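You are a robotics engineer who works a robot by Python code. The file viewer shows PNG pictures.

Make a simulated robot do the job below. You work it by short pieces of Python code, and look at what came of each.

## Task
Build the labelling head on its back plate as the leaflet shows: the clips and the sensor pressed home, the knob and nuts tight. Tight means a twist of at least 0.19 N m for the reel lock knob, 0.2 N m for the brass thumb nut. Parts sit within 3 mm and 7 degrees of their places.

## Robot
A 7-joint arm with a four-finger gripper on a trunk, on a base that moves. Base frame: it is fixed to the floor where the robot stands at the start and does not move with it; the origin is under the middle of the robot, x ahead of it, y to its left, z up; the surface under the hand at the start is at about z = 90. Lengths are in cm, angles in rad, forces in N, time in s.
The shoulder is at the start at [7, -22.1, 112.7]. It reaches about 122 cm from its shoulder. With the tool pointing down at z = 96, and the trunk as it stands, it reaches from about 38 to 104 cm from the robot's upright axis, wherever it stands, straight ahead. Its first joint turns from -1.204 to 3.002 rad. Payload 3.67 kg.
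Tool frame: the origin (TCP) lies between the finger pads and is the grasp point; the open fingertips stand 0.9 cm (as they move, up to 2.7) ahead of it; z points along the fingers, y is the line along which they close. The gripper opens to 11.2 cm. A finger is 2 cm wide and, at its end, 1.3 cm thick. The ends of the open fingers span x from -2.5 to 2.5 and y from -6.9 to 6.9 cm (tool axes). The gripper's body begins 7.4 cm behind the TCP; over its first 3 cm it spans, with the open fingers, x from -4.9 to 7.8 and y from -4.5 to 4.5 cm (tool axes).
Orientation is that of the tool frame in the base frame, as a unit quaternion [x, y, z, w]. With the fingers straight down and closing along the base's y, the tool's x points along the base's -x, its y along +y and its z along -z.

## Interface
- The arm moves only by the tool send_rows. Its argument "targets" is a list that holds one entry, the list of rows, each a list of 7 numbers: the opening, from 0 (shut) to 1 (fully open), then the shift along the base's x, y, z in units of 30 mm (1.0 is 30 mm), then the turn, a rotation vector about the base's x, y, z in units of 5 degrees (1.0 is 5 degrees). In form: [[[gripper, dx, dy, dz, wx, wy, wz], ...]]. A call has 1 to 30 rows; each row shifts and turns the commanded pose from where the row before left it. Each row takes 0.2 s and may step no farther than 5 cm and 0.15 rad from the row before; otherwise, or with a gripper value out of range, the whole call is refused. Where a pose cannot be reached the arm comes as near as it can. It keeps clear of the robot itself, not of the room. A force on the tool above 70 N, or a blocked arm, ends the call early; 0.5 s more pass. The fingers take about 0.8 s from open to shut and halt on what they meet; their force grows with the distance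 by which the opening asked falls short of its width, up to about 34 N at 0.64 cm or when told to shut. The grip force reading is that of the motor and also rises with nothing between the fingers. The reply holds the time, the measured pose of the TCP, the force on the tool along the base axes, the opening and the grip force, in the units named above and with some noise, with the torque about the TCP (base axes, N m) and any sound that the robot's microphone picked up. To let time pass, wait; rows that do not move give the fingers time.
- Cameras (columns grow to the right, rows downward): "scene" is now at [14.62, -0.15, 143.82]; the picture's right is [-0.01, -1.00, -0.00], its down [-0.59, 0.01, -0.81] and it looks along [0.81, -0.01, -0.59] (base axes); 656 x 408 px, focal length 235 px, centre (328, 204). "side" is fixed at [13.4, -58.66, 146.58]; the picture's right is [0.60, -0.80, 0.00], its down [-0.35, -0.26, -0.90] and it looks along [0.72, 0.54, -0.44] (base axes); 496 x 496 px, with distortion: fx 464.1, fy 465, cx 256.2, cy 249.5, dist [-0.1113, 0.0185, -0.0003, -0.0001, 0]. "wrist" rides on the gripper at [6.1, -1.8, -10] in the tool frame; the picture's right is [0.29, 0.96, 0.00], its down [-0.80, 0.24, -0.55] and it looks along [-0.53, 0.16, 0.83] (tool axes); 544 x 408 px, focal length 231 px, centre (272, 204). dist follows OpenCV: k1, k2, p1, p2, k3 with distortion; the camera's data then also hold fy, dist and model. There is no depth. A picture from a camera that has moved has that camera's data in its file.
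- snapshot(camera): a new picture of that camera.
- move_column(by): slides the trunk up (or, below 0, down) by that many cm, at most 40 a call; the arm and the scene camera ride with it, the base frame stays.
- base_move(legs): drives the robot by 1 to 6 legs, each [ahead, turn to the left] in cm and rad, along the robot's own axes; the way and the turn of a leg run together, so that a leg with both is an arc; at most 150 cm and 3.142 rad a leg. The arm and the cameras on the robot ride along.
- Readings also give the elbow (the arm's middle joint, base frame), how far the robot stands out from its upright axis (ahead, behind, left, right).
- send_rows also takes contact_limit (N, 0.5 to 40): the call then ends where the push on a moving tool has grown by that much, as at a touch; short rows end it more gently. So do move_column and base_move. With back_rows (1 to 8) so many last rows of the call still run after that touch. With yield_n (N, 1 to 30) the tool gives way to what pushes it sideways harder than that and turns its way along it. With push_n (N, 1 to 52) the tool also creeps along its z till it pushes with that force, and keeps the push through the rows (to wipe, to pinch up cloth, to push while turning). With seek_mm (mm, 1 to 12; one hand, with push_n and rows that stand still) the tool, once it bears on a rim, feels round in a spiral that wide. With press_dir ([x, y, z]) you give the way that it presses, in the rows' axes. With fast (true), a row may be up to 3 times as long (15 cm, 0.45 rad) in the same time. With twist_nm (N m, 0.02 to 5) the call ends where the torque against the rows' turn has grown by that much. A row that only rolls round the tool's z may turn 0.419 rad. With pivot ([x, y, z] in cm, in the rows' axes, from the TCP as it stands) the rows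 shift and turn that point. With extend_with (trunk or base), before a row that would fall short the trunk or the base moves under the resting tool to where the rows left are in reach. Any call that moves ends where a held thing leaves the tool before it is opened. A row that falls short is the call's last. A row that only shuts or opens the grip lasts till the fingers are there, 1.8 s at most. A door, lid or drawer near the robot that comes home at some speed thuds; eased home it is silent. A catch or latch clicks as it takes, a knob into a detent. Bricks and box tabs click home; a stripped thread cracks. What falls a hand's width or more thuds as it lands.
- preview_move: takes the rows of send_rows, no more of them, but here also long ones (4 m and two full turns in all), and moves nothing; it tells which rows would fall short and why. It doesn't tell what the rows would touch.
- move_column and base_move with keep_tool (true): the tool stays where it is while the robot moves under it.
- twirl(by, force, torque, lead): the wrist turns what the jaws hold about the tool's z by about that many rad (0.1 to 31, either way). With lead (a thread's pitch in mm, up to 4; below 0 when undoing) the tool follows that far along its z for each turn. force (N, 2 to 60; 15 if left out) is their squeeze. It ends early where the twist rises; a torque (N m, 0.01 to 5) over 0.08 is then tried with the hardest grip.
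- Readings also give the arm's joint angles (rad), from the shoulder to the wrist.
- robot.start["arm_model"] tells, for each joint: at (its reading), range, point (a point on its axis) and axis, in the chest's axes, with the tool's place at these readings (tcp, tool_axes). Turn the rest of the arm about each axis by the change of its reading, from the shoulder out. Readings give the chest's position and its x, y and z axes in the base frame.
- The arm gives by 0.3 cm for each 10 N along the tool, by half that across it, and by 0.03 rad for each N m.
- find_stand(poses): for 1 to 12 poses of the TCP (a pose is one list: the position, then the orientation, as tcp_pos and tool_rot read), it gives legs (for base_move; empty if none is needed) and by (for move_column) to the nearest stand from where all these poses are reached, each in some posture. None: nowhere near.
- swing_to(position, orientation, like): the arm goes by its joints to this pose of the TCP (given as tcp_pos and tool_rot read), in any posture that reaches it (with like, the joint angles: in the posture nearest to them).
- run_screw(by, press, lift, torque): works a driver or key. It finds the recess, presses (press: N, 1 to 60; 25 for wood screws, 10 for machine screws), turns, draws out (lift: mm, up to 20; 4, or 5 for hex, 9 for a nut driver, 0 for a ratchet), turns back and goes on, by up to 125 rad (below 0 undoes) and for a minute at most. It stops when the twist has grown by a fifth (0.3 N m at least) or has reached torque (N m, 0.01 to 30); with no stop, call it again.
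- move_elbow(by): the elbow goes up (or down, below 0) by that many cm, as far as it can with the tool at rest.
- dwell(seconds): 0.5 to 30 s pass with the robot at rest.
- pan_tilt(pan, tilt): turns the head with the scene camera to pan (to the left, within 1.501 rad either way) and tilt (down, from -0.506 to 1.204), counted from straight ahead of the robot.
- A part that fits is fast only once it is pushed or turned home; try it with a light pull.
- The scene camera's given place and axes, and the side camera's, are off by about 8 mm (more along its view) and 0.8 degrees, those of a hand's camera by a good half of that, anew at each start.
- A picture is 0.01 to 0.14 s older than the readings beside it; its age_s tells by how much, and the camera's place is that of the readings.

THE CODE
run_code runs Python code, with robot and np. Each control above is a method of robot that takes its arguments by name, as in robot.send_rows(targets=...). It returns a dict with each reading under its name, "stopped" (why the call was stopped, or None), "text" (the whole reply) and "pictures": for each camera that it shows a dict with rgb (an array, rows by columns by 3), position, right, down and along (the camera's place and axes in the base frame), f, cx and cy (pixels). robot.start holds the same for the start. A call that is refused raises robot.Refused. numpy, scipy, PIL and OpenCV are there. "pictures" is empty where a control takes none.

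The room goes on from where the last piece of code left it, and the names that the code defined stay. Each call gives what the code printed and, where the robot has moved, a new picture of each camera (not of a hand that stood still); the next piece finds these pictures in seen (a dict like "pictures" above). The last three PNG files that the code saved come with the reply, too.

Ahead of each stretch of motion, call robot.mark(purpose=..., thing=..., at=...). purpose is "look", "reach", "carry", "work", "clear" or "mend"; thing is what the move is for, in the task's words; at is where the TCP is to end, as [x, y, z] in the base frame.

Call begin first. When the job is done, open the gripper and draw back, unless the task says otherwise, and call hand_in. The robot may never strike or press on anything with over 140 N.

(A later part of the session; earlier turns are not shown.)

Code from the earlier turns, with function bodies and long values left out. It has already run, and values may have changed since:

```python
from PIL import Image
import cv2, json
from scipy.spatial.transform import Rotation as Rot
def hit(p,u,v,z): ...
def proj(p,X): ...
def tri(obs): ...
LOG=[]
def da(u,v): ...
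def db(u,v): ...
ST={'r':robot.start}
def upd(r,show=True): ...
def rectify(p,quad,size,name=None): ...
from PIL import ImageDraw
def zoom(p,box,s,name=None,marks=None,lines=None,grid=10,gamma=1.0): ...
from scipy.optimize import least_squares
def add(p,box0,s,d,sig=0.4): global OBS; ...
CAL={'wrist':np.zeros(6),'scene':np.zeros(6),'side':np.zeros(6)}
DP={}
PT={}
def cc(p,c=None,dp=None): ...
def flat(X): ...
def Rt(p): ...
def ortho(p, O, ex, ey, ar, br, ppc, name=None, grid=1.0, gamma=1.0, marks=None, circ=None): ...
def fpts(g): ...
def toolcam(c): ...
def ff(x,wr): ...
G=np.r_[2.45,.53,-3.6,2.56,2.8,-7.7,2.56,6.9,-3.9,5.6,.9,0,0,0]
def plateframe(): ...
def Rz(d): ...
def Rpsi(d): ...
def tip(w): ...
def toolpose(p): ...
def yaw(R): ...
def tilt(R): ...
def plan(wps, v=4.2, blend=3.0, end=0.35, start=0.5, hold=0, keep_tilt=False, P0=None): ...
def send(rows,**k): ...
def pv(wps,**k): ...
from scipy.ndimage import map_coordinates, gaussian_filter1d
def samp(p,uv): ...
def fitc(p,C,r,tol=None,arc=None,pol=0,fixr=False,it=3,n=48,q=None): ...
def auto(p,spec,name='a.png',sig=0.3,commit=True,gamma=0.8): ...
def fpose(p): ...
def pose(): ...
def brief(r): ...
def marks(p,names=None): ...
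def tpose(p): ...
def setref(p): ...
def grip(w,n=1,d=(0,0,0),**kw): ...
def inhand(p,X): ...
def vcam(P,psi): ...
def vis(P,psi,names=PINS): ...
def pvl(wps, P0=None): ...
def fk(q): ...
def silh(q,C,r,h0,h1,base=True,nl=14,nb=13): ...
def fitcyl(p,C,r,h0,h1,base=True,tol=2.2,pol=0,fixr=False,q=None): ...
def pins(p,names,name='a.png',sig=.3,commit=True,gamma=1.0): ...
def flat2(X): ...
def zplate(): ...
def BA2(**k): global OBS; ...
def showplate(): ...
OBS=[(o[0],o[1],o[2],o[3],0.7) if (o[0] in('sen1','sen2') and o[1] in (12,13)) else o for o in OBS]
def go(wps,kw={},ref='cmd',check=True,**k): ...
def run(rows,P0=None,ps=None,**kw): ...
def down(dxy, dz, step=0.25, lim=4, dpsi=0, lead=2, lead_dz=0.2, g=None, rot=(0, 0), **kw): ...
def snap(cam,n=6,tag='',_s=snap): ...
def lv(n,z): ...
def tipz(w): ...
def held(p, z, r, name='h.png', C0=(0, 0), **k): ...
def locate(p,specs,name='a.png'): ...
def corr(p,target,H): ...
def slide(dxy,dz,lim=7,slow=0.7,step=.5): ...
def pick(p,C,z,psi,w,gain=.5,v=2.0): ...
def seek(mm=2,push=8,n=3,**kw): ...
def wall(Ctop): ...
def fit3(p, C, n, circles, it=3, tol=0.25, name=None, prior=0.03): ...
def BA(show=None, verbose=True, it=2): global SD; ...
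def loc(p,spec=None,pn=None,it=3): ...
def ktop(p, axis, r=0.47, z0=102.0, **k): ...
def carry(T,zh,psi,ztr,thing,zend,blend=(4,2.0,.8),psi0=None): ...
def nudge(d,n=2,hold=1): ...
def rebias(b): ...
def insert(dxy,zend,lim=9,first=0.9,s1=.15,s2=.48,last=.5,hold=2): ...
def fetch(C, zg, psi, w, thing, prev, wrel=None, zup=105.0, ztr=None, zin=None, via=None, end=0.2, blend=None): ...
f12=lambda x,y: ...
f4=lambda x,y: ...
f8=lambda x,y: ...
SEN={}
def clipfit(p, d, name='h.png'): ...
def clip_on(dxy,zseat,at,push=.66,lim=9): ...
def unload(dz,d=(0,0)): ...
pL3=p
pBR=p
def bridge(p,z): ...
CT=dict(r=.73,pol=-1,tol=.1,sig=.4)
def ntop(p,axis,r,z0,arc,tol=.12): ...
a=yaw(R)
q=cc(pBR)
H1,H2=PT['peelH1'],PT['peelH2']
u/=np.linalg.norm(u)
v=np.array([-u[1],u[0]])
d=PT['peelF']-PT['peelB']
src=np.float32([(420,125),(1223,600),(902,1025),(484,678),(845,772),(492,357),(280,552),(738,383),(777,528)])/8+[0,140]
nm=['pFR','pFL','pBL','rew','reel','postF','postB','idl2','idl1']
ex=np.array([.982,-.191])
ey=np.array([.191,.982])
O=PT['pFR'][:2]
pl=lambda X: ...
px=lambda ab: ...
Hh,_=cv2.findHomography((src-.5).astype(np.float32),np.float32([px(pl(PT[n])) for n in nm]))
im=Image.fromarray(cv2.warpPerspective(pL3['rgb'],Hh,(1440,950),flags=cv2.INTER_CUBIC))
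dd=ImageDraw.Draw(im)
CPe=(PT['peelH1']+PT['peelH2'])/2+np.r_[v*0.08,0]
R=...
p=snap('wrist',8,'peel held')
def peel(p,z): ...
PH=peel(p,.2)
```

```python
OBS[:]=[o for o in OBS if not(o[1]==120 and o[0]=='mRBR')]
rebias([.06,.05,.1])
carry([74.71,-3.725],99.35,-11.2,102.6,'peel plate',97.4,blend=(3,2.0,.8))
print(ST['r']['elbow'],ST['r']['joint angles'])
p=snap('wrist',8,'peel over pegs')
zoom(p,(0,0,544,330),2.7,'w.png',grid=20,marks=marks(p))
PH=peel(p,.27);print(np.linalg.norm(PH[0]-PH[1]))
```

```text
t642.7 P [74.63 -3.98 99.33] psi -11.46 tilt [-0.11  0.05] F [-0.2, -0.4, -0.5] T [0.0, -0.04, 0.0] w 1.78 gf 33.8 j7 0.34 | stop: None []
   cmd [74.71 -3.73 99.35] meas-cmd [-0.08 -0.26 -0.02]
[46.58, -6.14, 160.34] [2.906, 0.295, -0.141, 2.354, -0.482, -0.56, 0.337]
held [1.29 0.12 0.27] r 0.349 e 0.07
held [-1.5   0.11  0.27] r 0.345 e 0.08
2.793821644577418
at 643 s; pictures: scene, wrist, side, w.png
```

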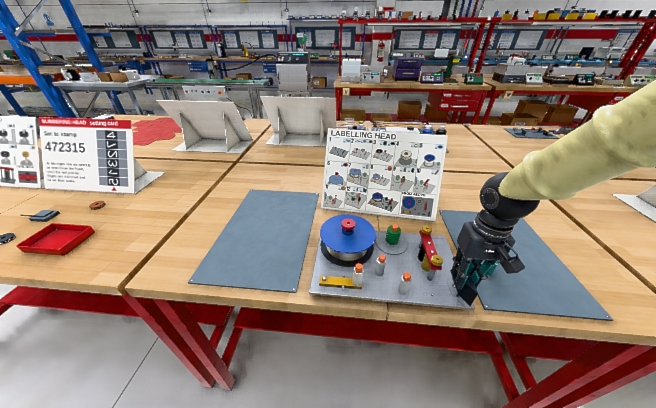

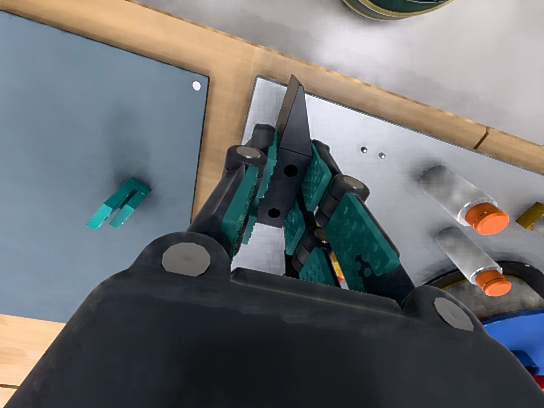

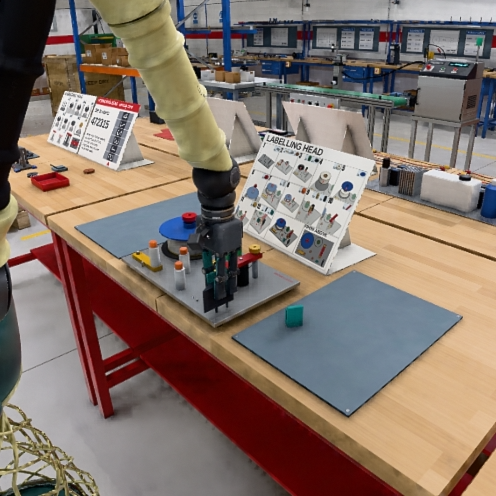

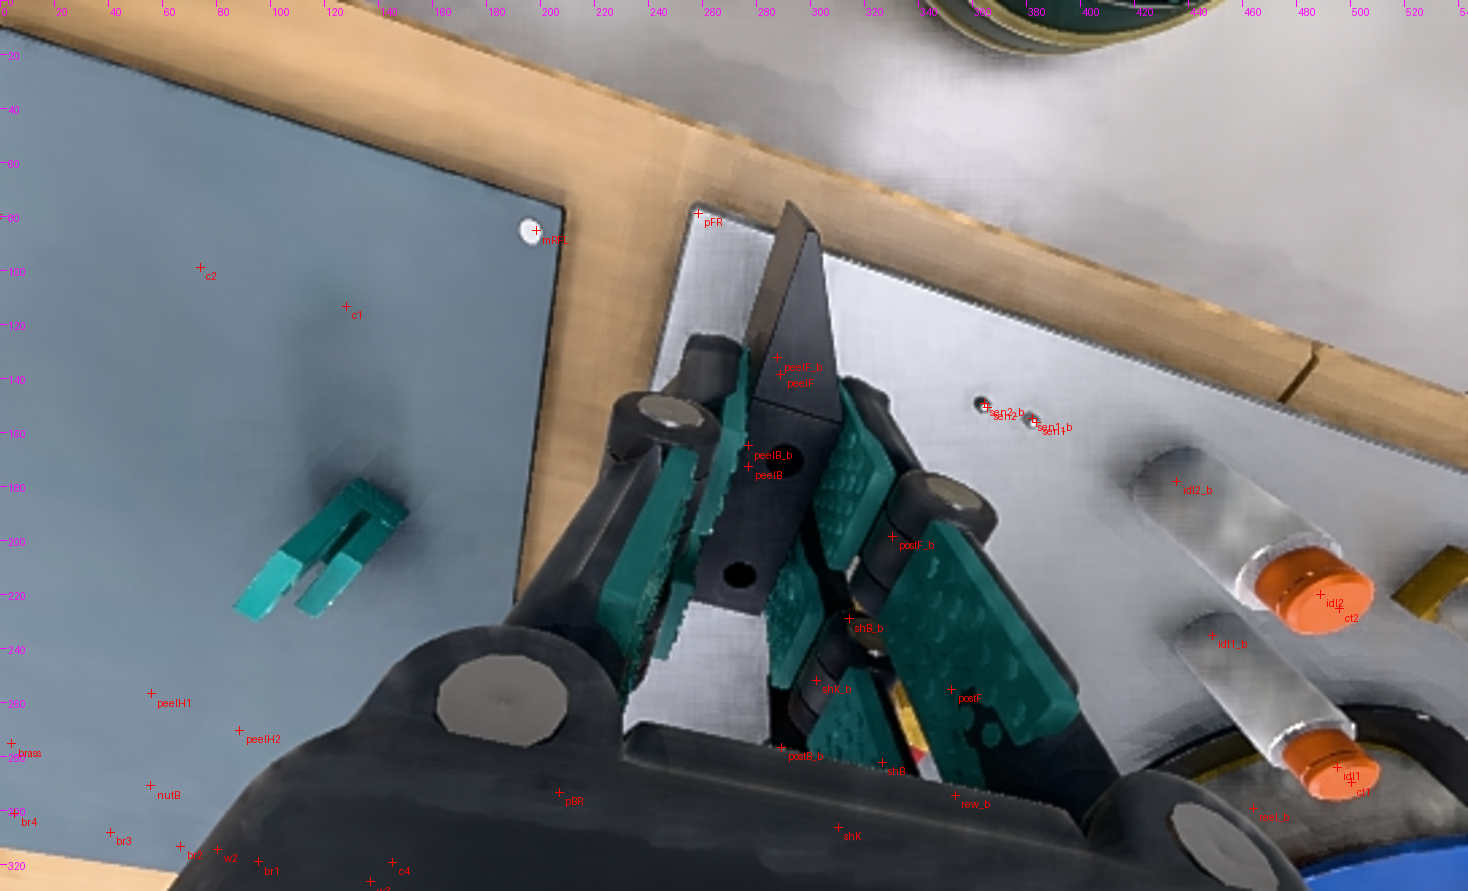

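```python
def clipC(p,n,uv): return dict(CT,uv=uv,tol=.09)
PP={'mRFL':dict(r=.3,pol=-1,tol=.18,uv=(196.5,86)),'ct2':clipC(p,'ct2',(494,225)),'ct1':clipC(p,'ct1',(498,289.5)),'sen1':dict(r=.11,pol=-1,tol=.1,uv=(382.7,156.3),sig=.5),'sen2':dict(r=.11,pol=-1,tol=.1,uv=(364.5,150.6),sig=.5)}
P,R=loc(p,PP)
for n,h in zip(('peelF','peelB'),PH):
    X=P+R@(h+[0,0,5.0]);print(n,(PT[n]-X).round(2))
zoom(p,(180,60,400,180),6,'a.png',marks=marks(p),grid=20)
```

```text
mRFL C [ 71.21 -10.55  90.31] r 0.298 e 0.09 d [ 0.04 -0.15]
ct2 C [76.06  9.58 98.53] r 0.774 e 0.13 d [ 0.04 -0.08]
ct1 C [82.05 13.81 98.51] r 0.774 e 0.05 d [ 0.04 -0.26]
sen1 C [74.5   4.33 92.49] r 0.089 e 0.09 d [ 0.03 -0.06]
sen2 C [74.18  2.75 92.49] r 0.088 e 0.06 d [ 0.01 -0.07]
122 peel over pegs n 5 rms 0.59 dp [-0.03  0.09 -0.03] [ 0.06 -0.03  0.02] [('ct1', [1.7, 0.0])]
at [74.6  -3.88 99.31] psi -11.43 [-0.09  0.11] read [74.75 -3.91 99.32] meas-chain [-0.11 -0.15 -0.04]
peelF [ 0.11  0.12 -0.43]
peelB [ 0.11  0.15 -0.43]
at 643 s; pictures: b.png, a.png
```

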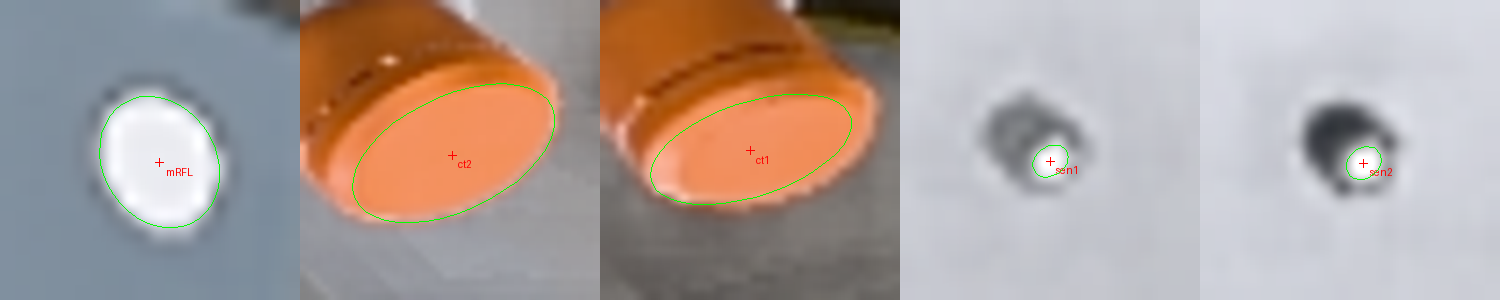

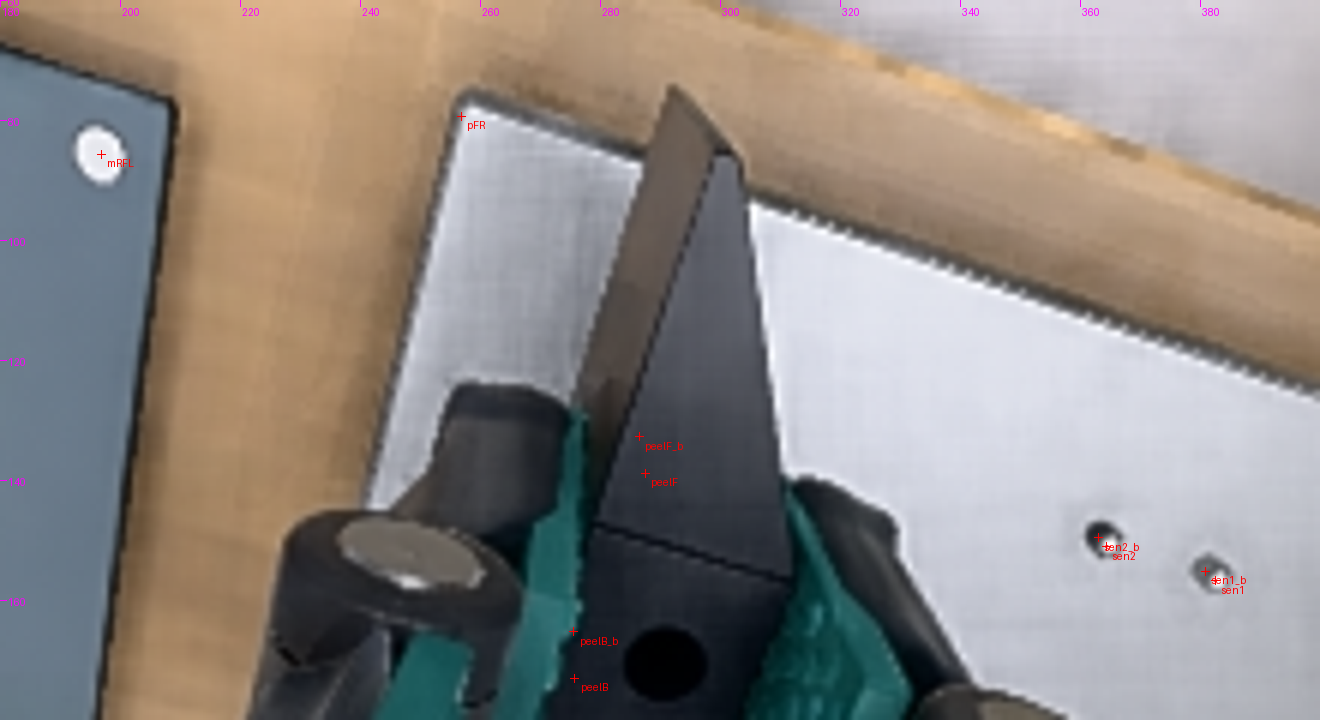

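```python
OBS[:]=[o for o in OBS if not(o[1]==122 and o[0]=='ct1')]
c=ST['cmd'][0].copy(); dx,dy=.07,.09; ST['last']=(c+[dx,dy,0],Rot.from_rotvec([0,0,np.radians(.35)]).as_matrix()@ST['cmd'][1])
dz=c[2]-97.4;n=13
rows=[[0,dx/3*(k==0),dy/3*(k==0),-dz/n/3,0,0,.35/5*(k==0)] for k in range(n)]+[[0]*7]*2
r=run(rows,contact_limit=9)
p=snap('wrist',8,'peel on')
P,R=loc(p,{'mRFL':dict(r=.3,pol=-1,tol=.22),'sen1':dict(r=.11,pol=-1,tol=.12,sig=.5),'sen2':dict(r=.11,pol=-1,tol=.12,sig=.5)})
PH=peel(p,.27)
for n,h in zip(('peelF','peelB'),PH):
    X=P+R@(h+[0,0,5.0]);print(n,(PT[n]-X).round(2),X[2])
```

```text
t645.9 P [74.66 -3.55 97.44] psi -10.89 tilt [-0.03 -0.  ] F [-0.2, -1.8, 0.6] T [-0.07, -0.07, -0.01] w 1.78 gf 33.9 j7 0.34 | stop: None ['mean force: [-0.3, -2.19, -0.08]']
   cmd [74.78 -3.64 97.4 ] meas-cmd [-0.12  0.08  0.04]
mRFL C [ 71.19 -10.28  90.31] r 0.300 e 0.08 d [0.02 0.13]
sen1 C [74.37  4.43 92.5 ] r 0.047 e 0.01 d [-0.09  0.04]
sen2 C [74.22  2.72 92.5 ] r 0.078 e 0.11 d [ 0.06 -0.1 ]
123 peel on n 3 rms 1.00 dp [-0.03 -0.07  0.11] [-0.02  0.   -0.02] [('sen2', [2.0, -0.8])]
at [74.63 -3.63 97.55] psi -10.91 [-0.03 -0.02] read [74.84 -3.72 97.6 ] meas-chain [-0.15  0.01  0.15]
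held [1.29 0.12 0.27] r 0.349 e 0.07
held [-1.5   0.11  0.27] r 0.344 e 0.09
peelF [ 0.09 -0.1   1.33] 92.27973010368146
peelB [ 0.07 -0.09  1.33] 92.27833544003016
at 646 s; pictures: scene, wrist, side, b.png
```

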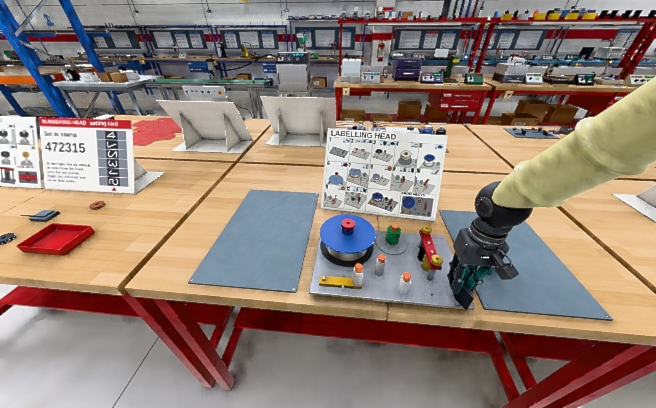

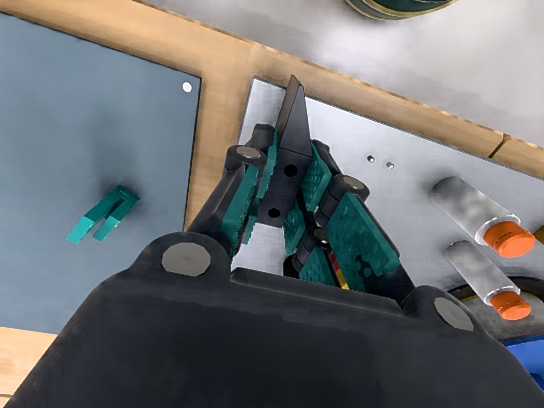

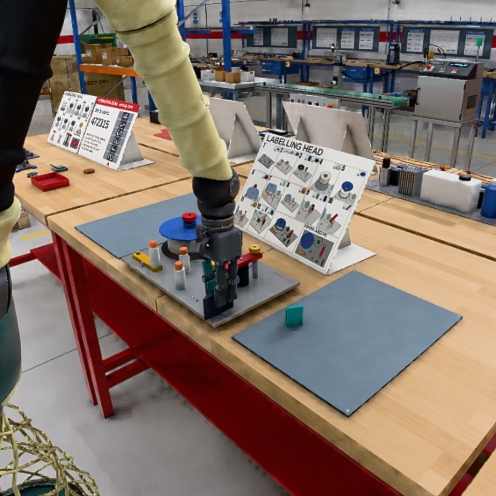

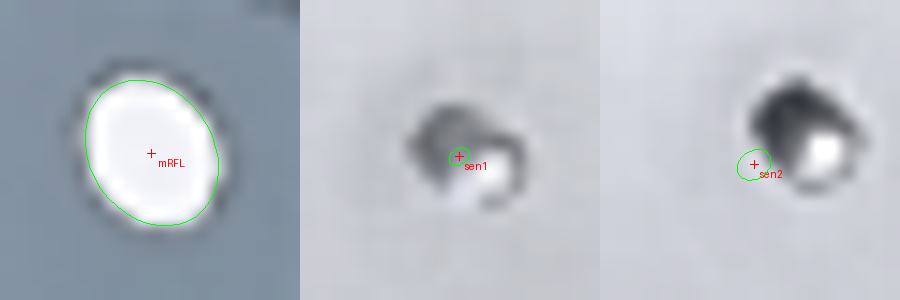

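```python
OBS[:]=[o for o in OBS if o[1]!=123]; DP.pop(123,None); BA(verbose=False)
A=cc(pL3);B=cc(LOG[108])
fa={'rew':(484/8,140+678/8),'postF':(492/8,140+357/8),'postB':(280/8,140+552/8),'idl2':(738/8,140+383/8),'idl1':(777/8,140+528/8)}
fb={'rew':(327/2.7,667/2.7),'postF':(337/2.7,567/2.7),'postB':(277/2.7,627/2.7),'idl2':(402/2.7,578/2.7),'idl1':(408/2.7,623/2.7)}
X3=np.array([tri([(A,*fa[n]),(B,*fb[n])])[0] for n in fa]);AB=np.array([pl(PT[n]) for n in fa])
M=np.linalg.lstsq(np.c_[AB,np.ones(5)],X3,rcond=None)[0];print(np.linalg.norm(M[:2],axis=1),np.abs(np.c_[AB,np.ones(5)]@M-X3).max())
ppc=24
def planview(q,Hc=np.eye(3)):
    a=27-(np.arange(30*ppc)+.5)/ppc;b=30-(np.arange(33*ppc)+.5)/ppc
    Bq,Aq=np.meshgrid(b,a);G_=np.c_[Aq.ravel(),Bq.ravel(),np.ones(Aq.size)]@Hc.T;G_/=G_[:,2:]
    uv=proj(cc(q),G_@M).reshape(*Aq.shape,2).astype(np.float32)-.5
    return cv2.remap(q['rgb'],uv[...,0],uv[...,1],cv2.INTER_CUBIC).astype(float),Aq,Bq
good=[]
for q in LOG:
    if q['cam']!='wrist' or q['id']<60: continue
    c=cc(q);X=np.r_[pl(PT['sen1']),1]@M;d=(X-c['position'])@c['along']
    if d<2: continue
    u_=proj(c,X)[0]
    if 3<u_[0]<541 and 3<u_[1]<330:
        im,_,_=planview(q);px_=im[int((27-pl(PT['sen1'])[0])*ppc),int((30-pl(PT['sen1'])[1]+.8)*ppc)]
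        print(q['id'],q['tag'],u_.round(),'d %.1f'%d,px_)
        if px_[1]>px_[0]+25: good.append(q)
im=Image.new('RGB',(1584,1080))
for k,q in enumerate(good[:12]):
    t=Image.fromarray(planview(q)[0].astype(np.uint8)).resize((396,360),Image.LANCZOS);ImageDraw.Draw(t).text((5,5),str(q['id']),fill=(255,0,255));im.paste(t,(396*(k%4),360*(k//4)))
im.save('a.png')
```

```text
[0.26 0.26] 0.05119288833320468
74 pre w3 [374. 227.] d 23.1 [18. 75. 74.]
75 w3 held [390. 257.] d 19.8 [ 6. 60. 59.]
76 w3 over dp [ 98. 295.] d 38.2 [39. 41. 44.]
77 w3 over dp 2 [101. 296.] d 38.0 [38. 42. 47.]
79 at w2 [365. 311.] d 24.1 [46. 49. 52.]
80 w2 held [363. 313.] d 24.1 [38. 42. 47.]
83 w1 over idl2 [142. 299.] d 36.9 [48. 52. 56.]
95 c3 over dp [ 57. 289.] d 34.1 [14. 72. 68.]
96 leaflet above [ 50. 295.] d 33.1 [32. 90. 86.]
97 at c4 [434. 247.] d 16.1 [23. 82. 77.]
98 c4 over rew [ 78. 178.] d 23.3 [11. 74. 70.]
99 at brass [444. 327.] d 25.3 [29. 28. 29.]
100 brass over shB [198. 278.] d 34.2 [20. 21. 22.]
102 black over shK [201. 262.] d 32.6 [100.  98.  95.]
105 bridge over posts [201. 276.] d 32.4 [5. 4. 4.]
106 bridge on [194. 289.] d 30.4 [26. 26. 27.]
108 nut over postB [139. 205.] d 25.7 [ 5. 68. 62.]
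109 nut on postB [133. 209.] d 25.0 [10. 71. 66.]
113 nutB tight 2 [238. 266.] d 29.3 [35. 87. 83.]
117 nutF tight [498. 242.] d 26.7 [13. 74. 70.]
at 646 s; pictures: a.png
```

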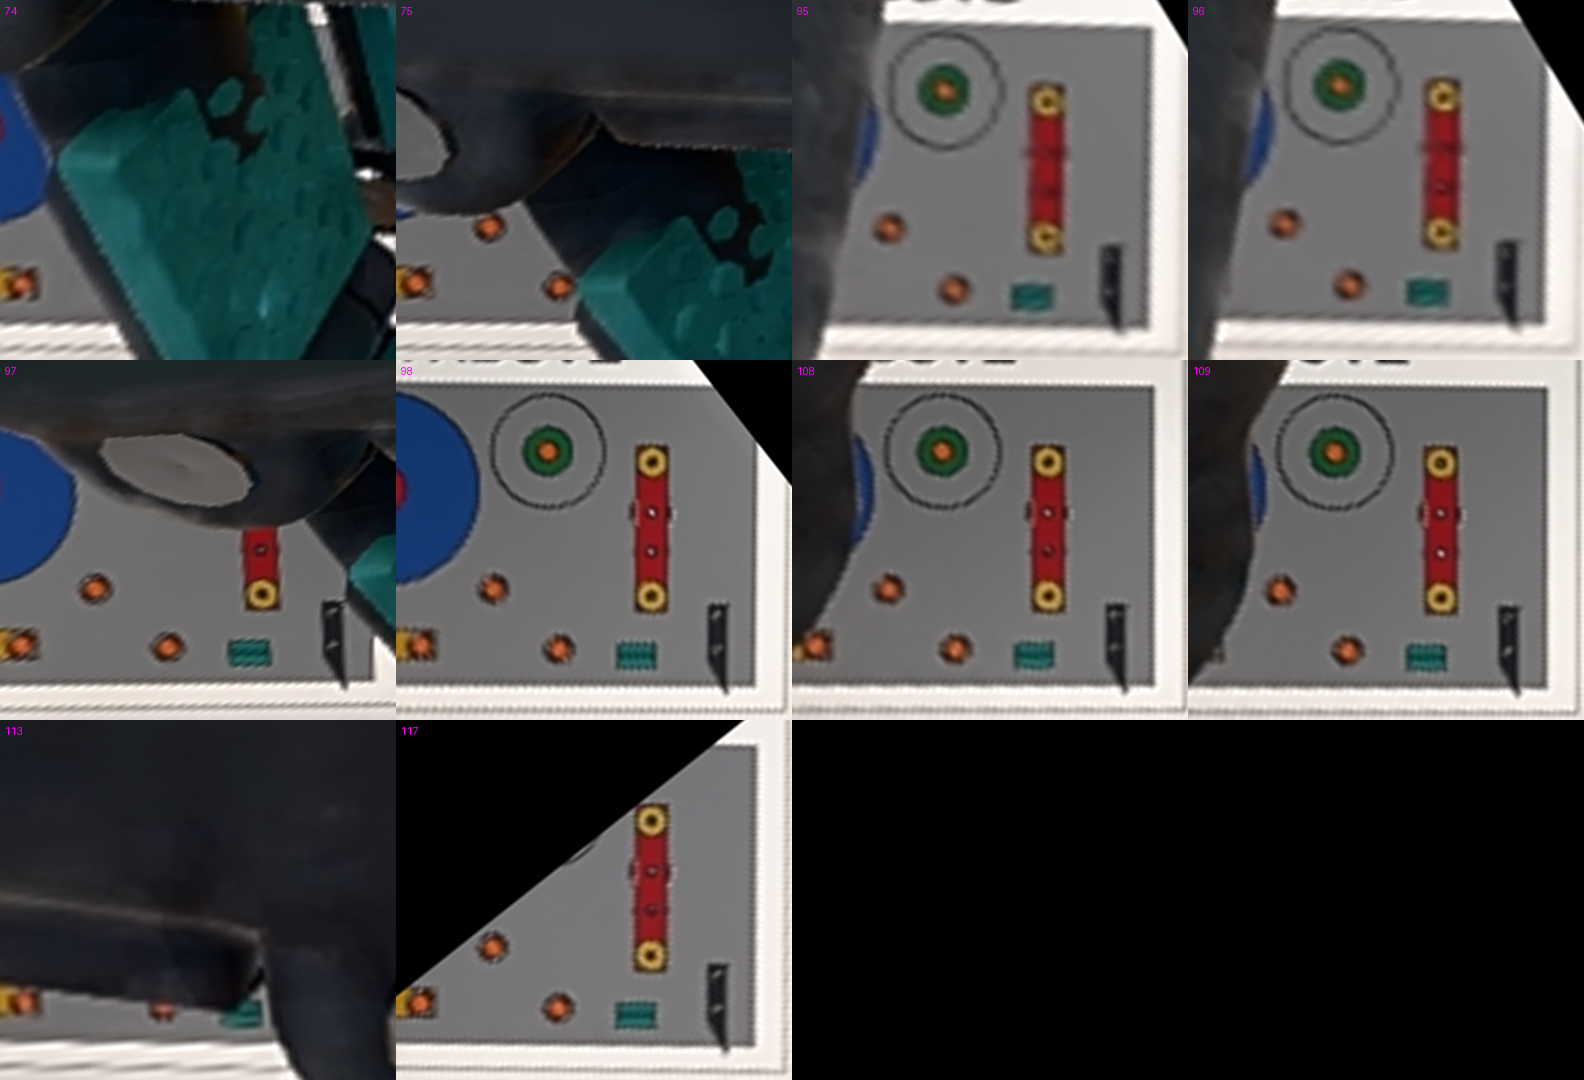

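```python
def cen(im,Aq,Bq,c,rad,wf,box=None):
    c=np.array(c,float)
    for _ in range(4):
        m=(np.hypot(Aq-c[0],Bq-c[1])<rad) if box is None else ((np.abs(Aq-c[0])<box[0])&(np.abs(Bq-c[1])<box[1]))
        w=np.maximum(wf(im),0)*m;c=np.array([(w*Aq).sum(),(w*Bq).sum()])/w.sum()
    return c
org=lambda im:im[...,0]-im[...,2]-25
yel=lambda im:im[...,1]-im[...,2]-18
tea=lambda im:(im[...,1]+im[...,2])/2-im[...,0]-12
SM=(pl(PT['sen1'])+pl(PT['sen2']))/2;print('pegs',pl(PT['sen1']),pl(PT['sen2']),SM,{n:pl(PT[n]).round(2).tolist() for n in ('idl1','idl2','postF','postB','rew','peelF','peelB','dp')})
stack=[];offs=[]
for i in (97,98,108,109,117,95,96):
    q=LOG[i];im,Aq,Bq=planview(q);src=[];dst=[]
    for n,wf in (('idl1',org),('idl2',org),('postF',yel),('postB',yel),('rew',org),('dp',org)):
        if (i==97 and n in('postB','rew')) or (i==117 and n=='rew') or (n=='dp'): continue
        dst.append(cen(im,Aq,Bq,pl(PT[n]),1.9,wf));src.append(pl(PT[n]))
    src=np.array(src);dst=np.array(dst)
    Af=np.linalg.lstsq(np.c_[src,np.ones(len(src))],dst,rcond=None)[0];res=np.c_[src,np.ones(len(src))]@Af-dst
    Hc=np.r_[Af.T,[[0,0,1]]];im,Aq,Bq=planview(q,Hc);stack.append(im)
    c=cen(im,Aq,Bq,SM,0,tea,box=(1.7,2.3))
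    g0=np.median(im[(np.abs(Aq-SM[0]-2)<.3)&(np.abs(Bq-SM[1])<1)],axis=0)
    c2=cen(im,Aq,Bq,SM,0,lambda im:g0[0]-im[...,0]-15,box=(1.6,2.3))
    print(i,'res %.2f'%np.abs(res).max(),(c-SM).round(3),(c2-SM).round(3));offs.append(c-SM)
print(np.mean(offs,0))
S_=np.mean(stack[:5],0).clip(0,255).astype(np.uint8)
t=Image.fromarray(S_).crop((int(12*ppc),int(17*ppc),int(32*ppc),int(29*ppc)));t=t.resize((t.width*3,t.height*3),Image.BICUBIC);dd=ImageDraw.Draw(t)
for n in ('sen1','sen2','peelF','peelB','idl2','postF'):
    a_,b_=pl(PT[n]);x,y=(30-b_-12)*ppc*3,(27-a_-17)*ppc*3;dd.ellipse([x-14,y-14,x+14,y+14],outline=(0,255,0))
t.save('a.png')
```

```text
pegs [ 2.31 10.88] [2.31 9.29] [ 2.31 10.08] {'idl1': [7.86, 21.84], 'idl2': [2.85, 16.35], 'postF': [7.31, 8.66], 'postB': [18.5, 8.64], 'rew': [19.36, 17.33], 'peelF': [2.81, 3.07], 'peelB': [5.59, 3.07], 'dp': [3.25, 27.83]}
97 res 0.00 [ 0.01 -0.15] [ 0.04 -0.15]
98 res 0.01 [-0.02 -0.18] [ 0.01 -0.19]
108 res 0.02 [-0.01 -0.19] [ 0.02 -0.18]
109 res 0.02 [-0.01 -0.17] [ 0.02 -0.17]
117 res 0.01 [-0.02 -0.19] [-0.   -0.19]
95 res 0.01 [-0.02 -0.28] [ 0.01 -0.28]
96 res 0.02 [-0.04 -0.25] [ 0.01 -0.25]
[-0.01 -0.2 ]
at 646 s; pictures: a.png
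```

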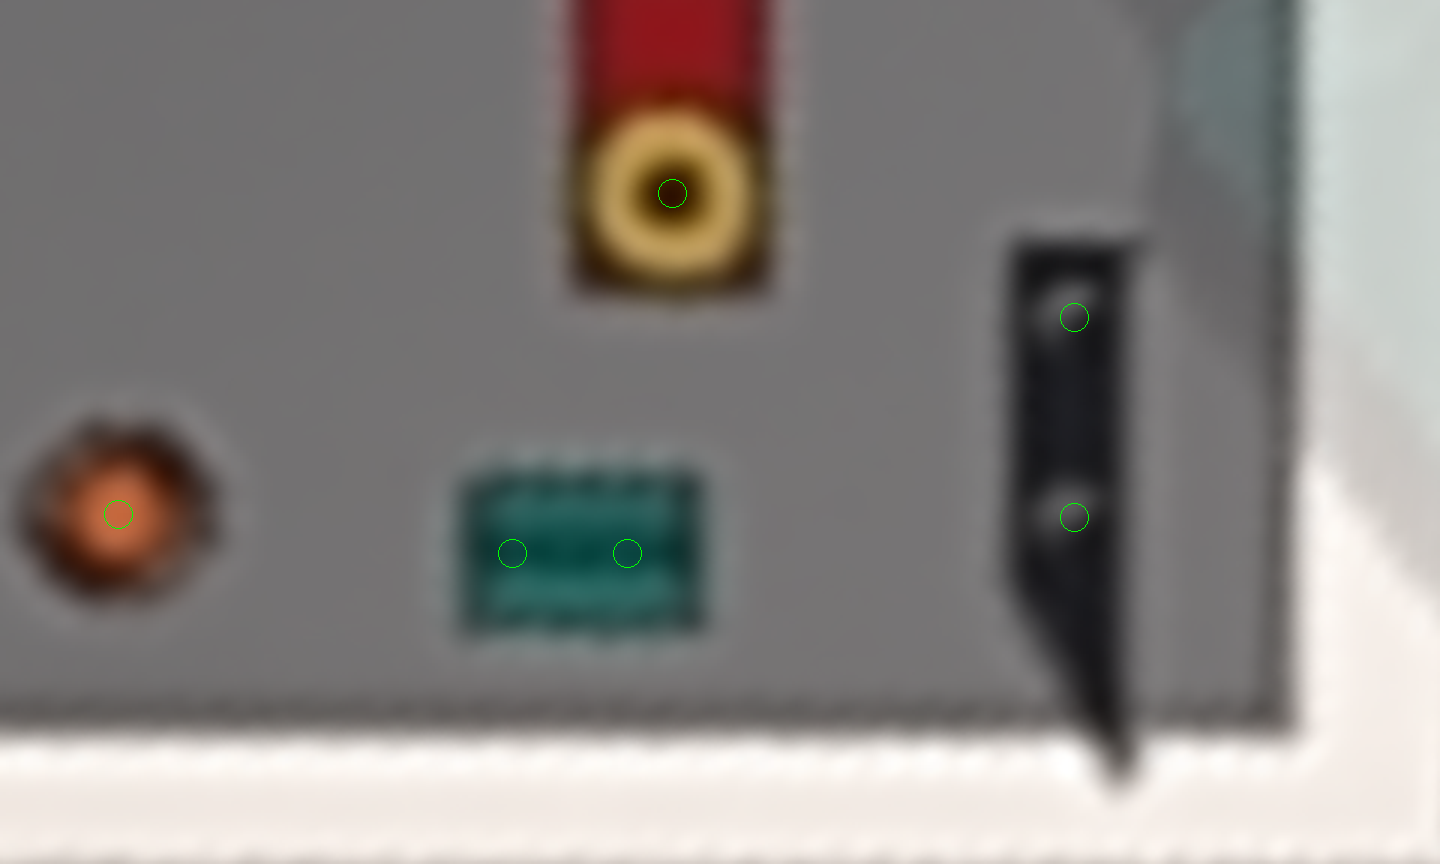

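```python
SC=np.mean([SEN[n][:2] for n in ('tA','tD','sB','sC')],0);print(SC)
nudge((0,-.04,-.1),n=1,hold=0)
rebias([-.09,0,.05])
fetch(SC,93.8,50,4.7,'sensor','peel plate',wrel=2.8,zup=102.2,ztr=101.2,zin=99,end=.16,blend=[1.2,3,1.2])
print(ST['r']['elbow'],ST['r']['joint angles'])
p=snap('wrist',8,'at sensor')
zoom(p,(0,0,544,330),2.7,'w.png',grid=20,marks=marks(p,['peelF','peelB','mRFL','pFR','pBR','mRFR']))
zoom(p,(225,130,345,250),9,'a.png',grid=10,marks=[(*proj(cc(p),X)[0],n) for n,X in SEN.items()])
```

```text
[ 81.35 -17.19]
t646.3 P [74.66 -3.55 97.44] psi -10.89 tilt [-0.02 -0.  ] F [-1.3, -3.0, 0.5] T [-0.08, -0.05, -0.05] w 1.78 gf 33.4 j7 0.34 | stop: None []
   cmd [74.78 -3.68 97.3 ] meas-cmd [-0.12  0.12  0.14]
t647.0 P [74.56 -3.64 97.19] psi -10.96 tilt [-0.06  0.01] F [0.3, 0.2, 0.1] T [0.01, 0.0, -0.05] w 2.75 gf 0.1 j7 0.34 | stop: None ['mean force: [-0.31, -1.23, 0.4]']
   cmd [74.69 -3.68 97.35] meas-cmd [-0.13  0.04 -0.16]
t650.0 P [ 81.37 -17.28  93.52] psi 49.83 tilt [0.15 0.36] F [-0.9, -0.5, -0.1] T [0.01, 0.01, -0.01] w 4.64 gf 0.1 j7 -0.59 | stop: None []
   cmd [ 81.35 -17.19  93.8 ] meas-cmd [ 0.02 -0.08 -0.28]
[47.36, -24.35, 149.01] [2.796, 0.696, -0.131, 2.103, -0.927, -0.757, -0.586]
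at 650 s; pictures: scene, wrist, side, w.png, a.png
```

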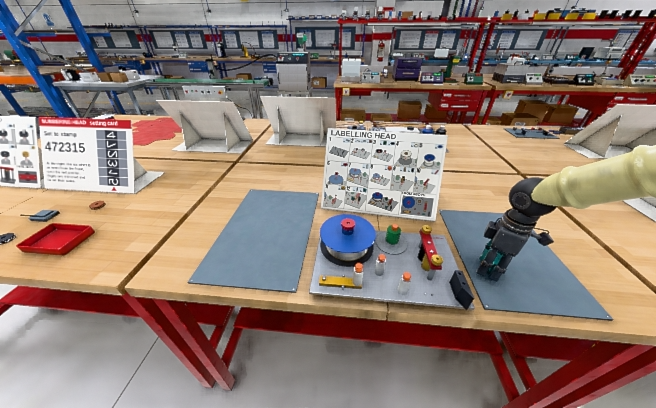

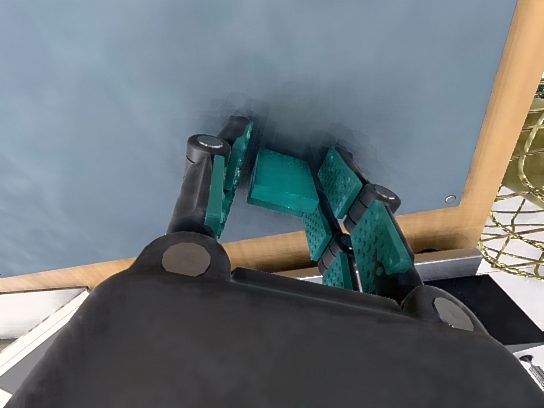

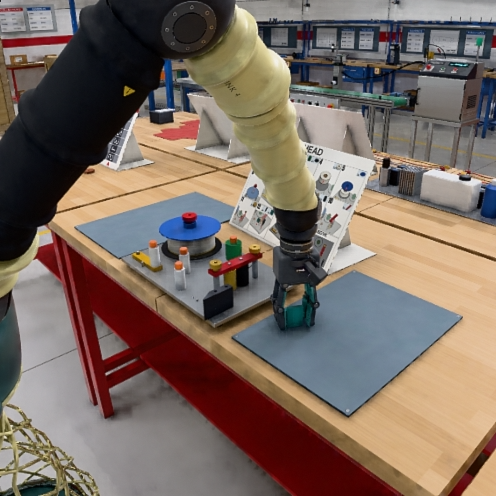

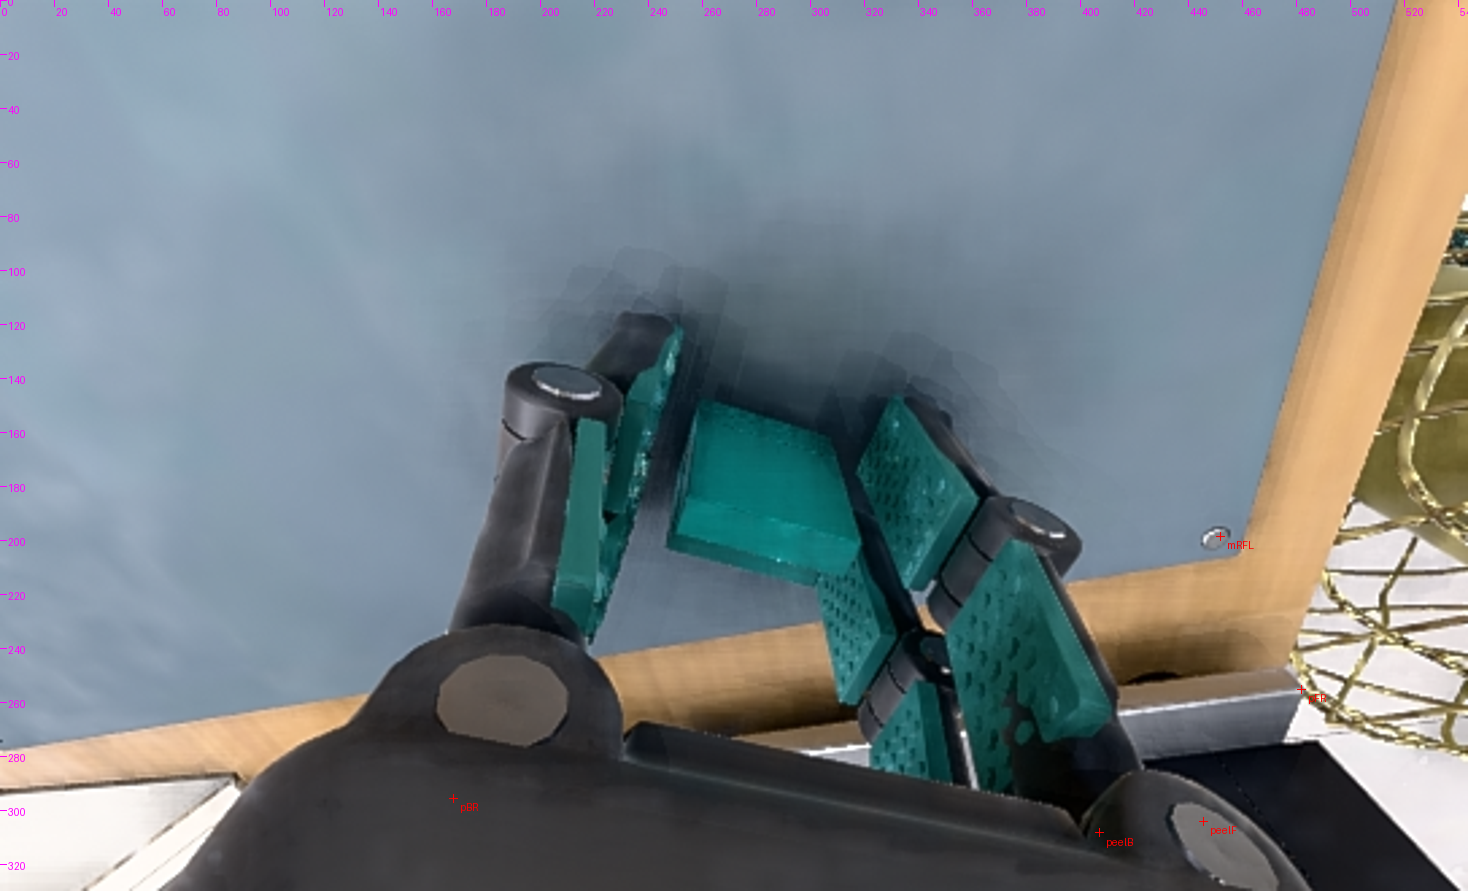

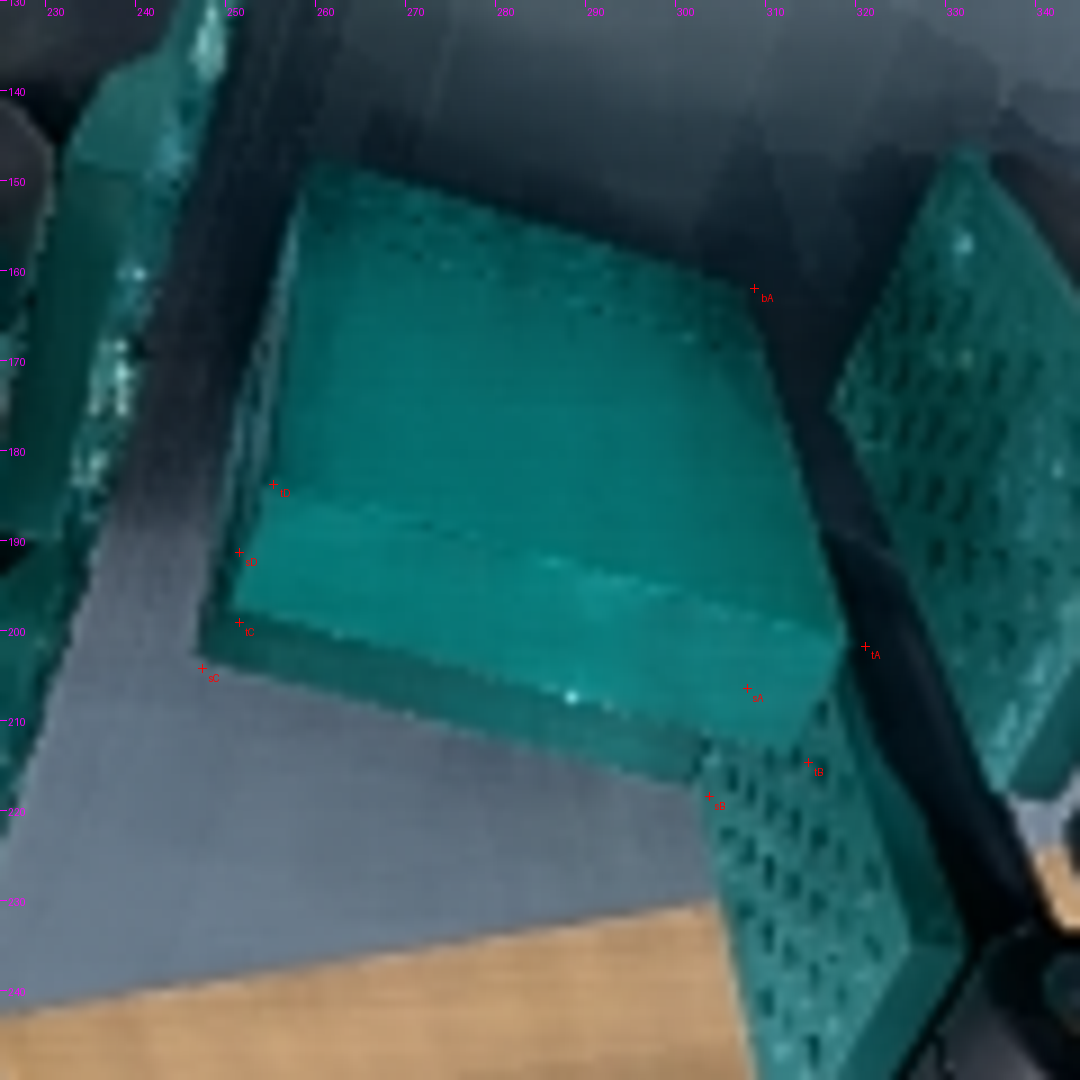

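```python
SMOD={'tA':(-1,1.6,4.6),'tB':(-.2,1.6,4.6),'tC':(-.2,-1.6,4.6),'tD':(-1,-1.6,4.6),'sB':(1,1.6,3.4),'sC':(1,-1.6,3.4),'bA':(-1,1.6,0),'bD':(-1,-1.6,0)}
def fcam():
    q=dict(toolcam(CAL['wrist']));q['position']=q['position']-G[11:];return q
def spts(x,L):
    # x: centre of the foot (tool x,y,z) and small rotation (deg about tool x,y,z)
    L=np.atleast_2d(L)*x[6] if len(x)>6 else np.atleast_2d(L)
    return x[:3]+np.c_[-L[:,0],L[:,1],-L[:,2]]@Rot.from_rotvec(np.radians(x[3:6])).as_matrix().T
EDG=[('bD','bA',.08,.92),('tD','tA',.1,.9),('tC','tB',.08,.8),('sC','sB',.08,.85),('bA','tA',.1,.85),('tD','tC',.15,.85),('bD','tD',.1,.9)]
def sfit(p,x0,edges=EDG,name='a.png',lean=.5,tol=2.0,zp=None):
    q=fcam();x=np.array(x0,float)
    for it in range(3):
        D=[]
        for a,b,t0,t1 in edges:
            t=np.linspace(t0,t1,20)[:,None];L=np.array(SMOD[a])*(1-t)+np.array(SMOD[b])*t
            uv=proj(q,spts(x,L));d=uv[-1]-uv[0];n=np.array([d[1],-d[0]])/np.linalg.norm(d)
            ss=np.linspace(-1,1,41)*(tol if it==0 else 1.4);vv=samp(p,uv[:,None]+n*ss[None,:,None])
            vv=gaussian_filter1d(vv,1.5,axis=0,mode='nearest')
            m=np.linalg.norm(gaussian_filter1d(vv,.6/(ss[1]-ss[0]),axis=1,order=1,mode='nearest'),axis=-1)
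            j=m[:,1:-1].argmax(1)+1;D.append((L,uv+n*ss[j][:,None],n,(j>1)*(j<39)*1.0))
        s=least_squares(lambda y:np.concatenate([w*((proj(q,spts(y,L))-E)@n) for L,E,n,w in D]+[y[3:5]/lean]+([[(y[2]-zp[0])/zp[1]]] if zp else [])),x,loss='cauchy',f_scale=.4);x=s.x
    print('sensor',x.round(3).tolist(),[(e[0]+e[1],round(float(np.median((proj(q,spts(x,L))-E)@n)),2)) for e,(L,E,n,w) in zip(edges,D)])
    if name: zoom(p,(225,130,345,250),9,name,grid=10,gamma=.75,lines=[proj(q,spts(x,[SMOD[a],SMOD[b]])) for a,b,_,_ in edges])
    return x
q=fcam();pk={'tD':(272,487),'tC':(230,607),'tA':(850,640),'tB':(797,750),'sC':(197,657),'sB':(700,790),'bA':(752,298),'bD':(310,160)}
s=least_squares(lambda y:np.r_[np.concatenate([proj(q,spts(y,SMOD[n]))[0]-[225+u/9,130+v_/9] for n,(u,v_) in pk.items()]),y[3:5]/.5],[0,0,3.3,0,0,0]);print(s.x.round(3),s.fun.round(1))
x1=sfit(p,s.x,name='b.png')
d=Rpsi(50)@np.r_[x1[0],x1[1],0]*.7;print(d)
grip(0,n=2,d=(d[0],d[1],.1))
p=snap('wrist',10,'sensor held');pSH=p
x2=sfit(p,[0,0,x1[2]+.05,0,0,0],edges=EDG[:4],name='a.png',tol=3)
```

```text
[-0.17  0.07  3.44 -0.08 -0.06 -0.09] [-0.1 -0.6  0.2  0.2  0.4 -0.1 -0.2  0.6  0.3  0.8 -0.7 -0.  -0.6 -1.   0.6  0.2 -0.2 -0.1]
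sensor [-0.145, 0.033, 3.452, 0.17, 0.298, -0.111] [('bDbA', 0.08), ('tDtA', 0.0), ('tCtB', 0.07), ('sCsB', -0.13), ('bAtA', -0.07), ('tDtC', -0.06), ('bDtD', 0.46)]
[0.05 0.09 0.  ]
t651.0 P [ 81.39 -17.28  93.73] psi 49.99 tilt [ 0.11 -0.02] F [0.4, 0.1, 1.0] T [0.0, -0.01, 0.02] w 3.22 gf 33.4 j7 -0.58 | stop: None []
   cmd [ 81.39 -17.1   93.9 ] meas-cmd [-0.01 -0.18 -0.17]
sensor [-2.025, 69.453, 3.521, 0.0, -0.007, 0.866] [('bDbA', 0.01), ('tDtA', -0.02), ('tCtB', 0.07), ('sCsB', -0.04)]
at 651 s; pictures: scene, wrist, side, b.png, a.png
```

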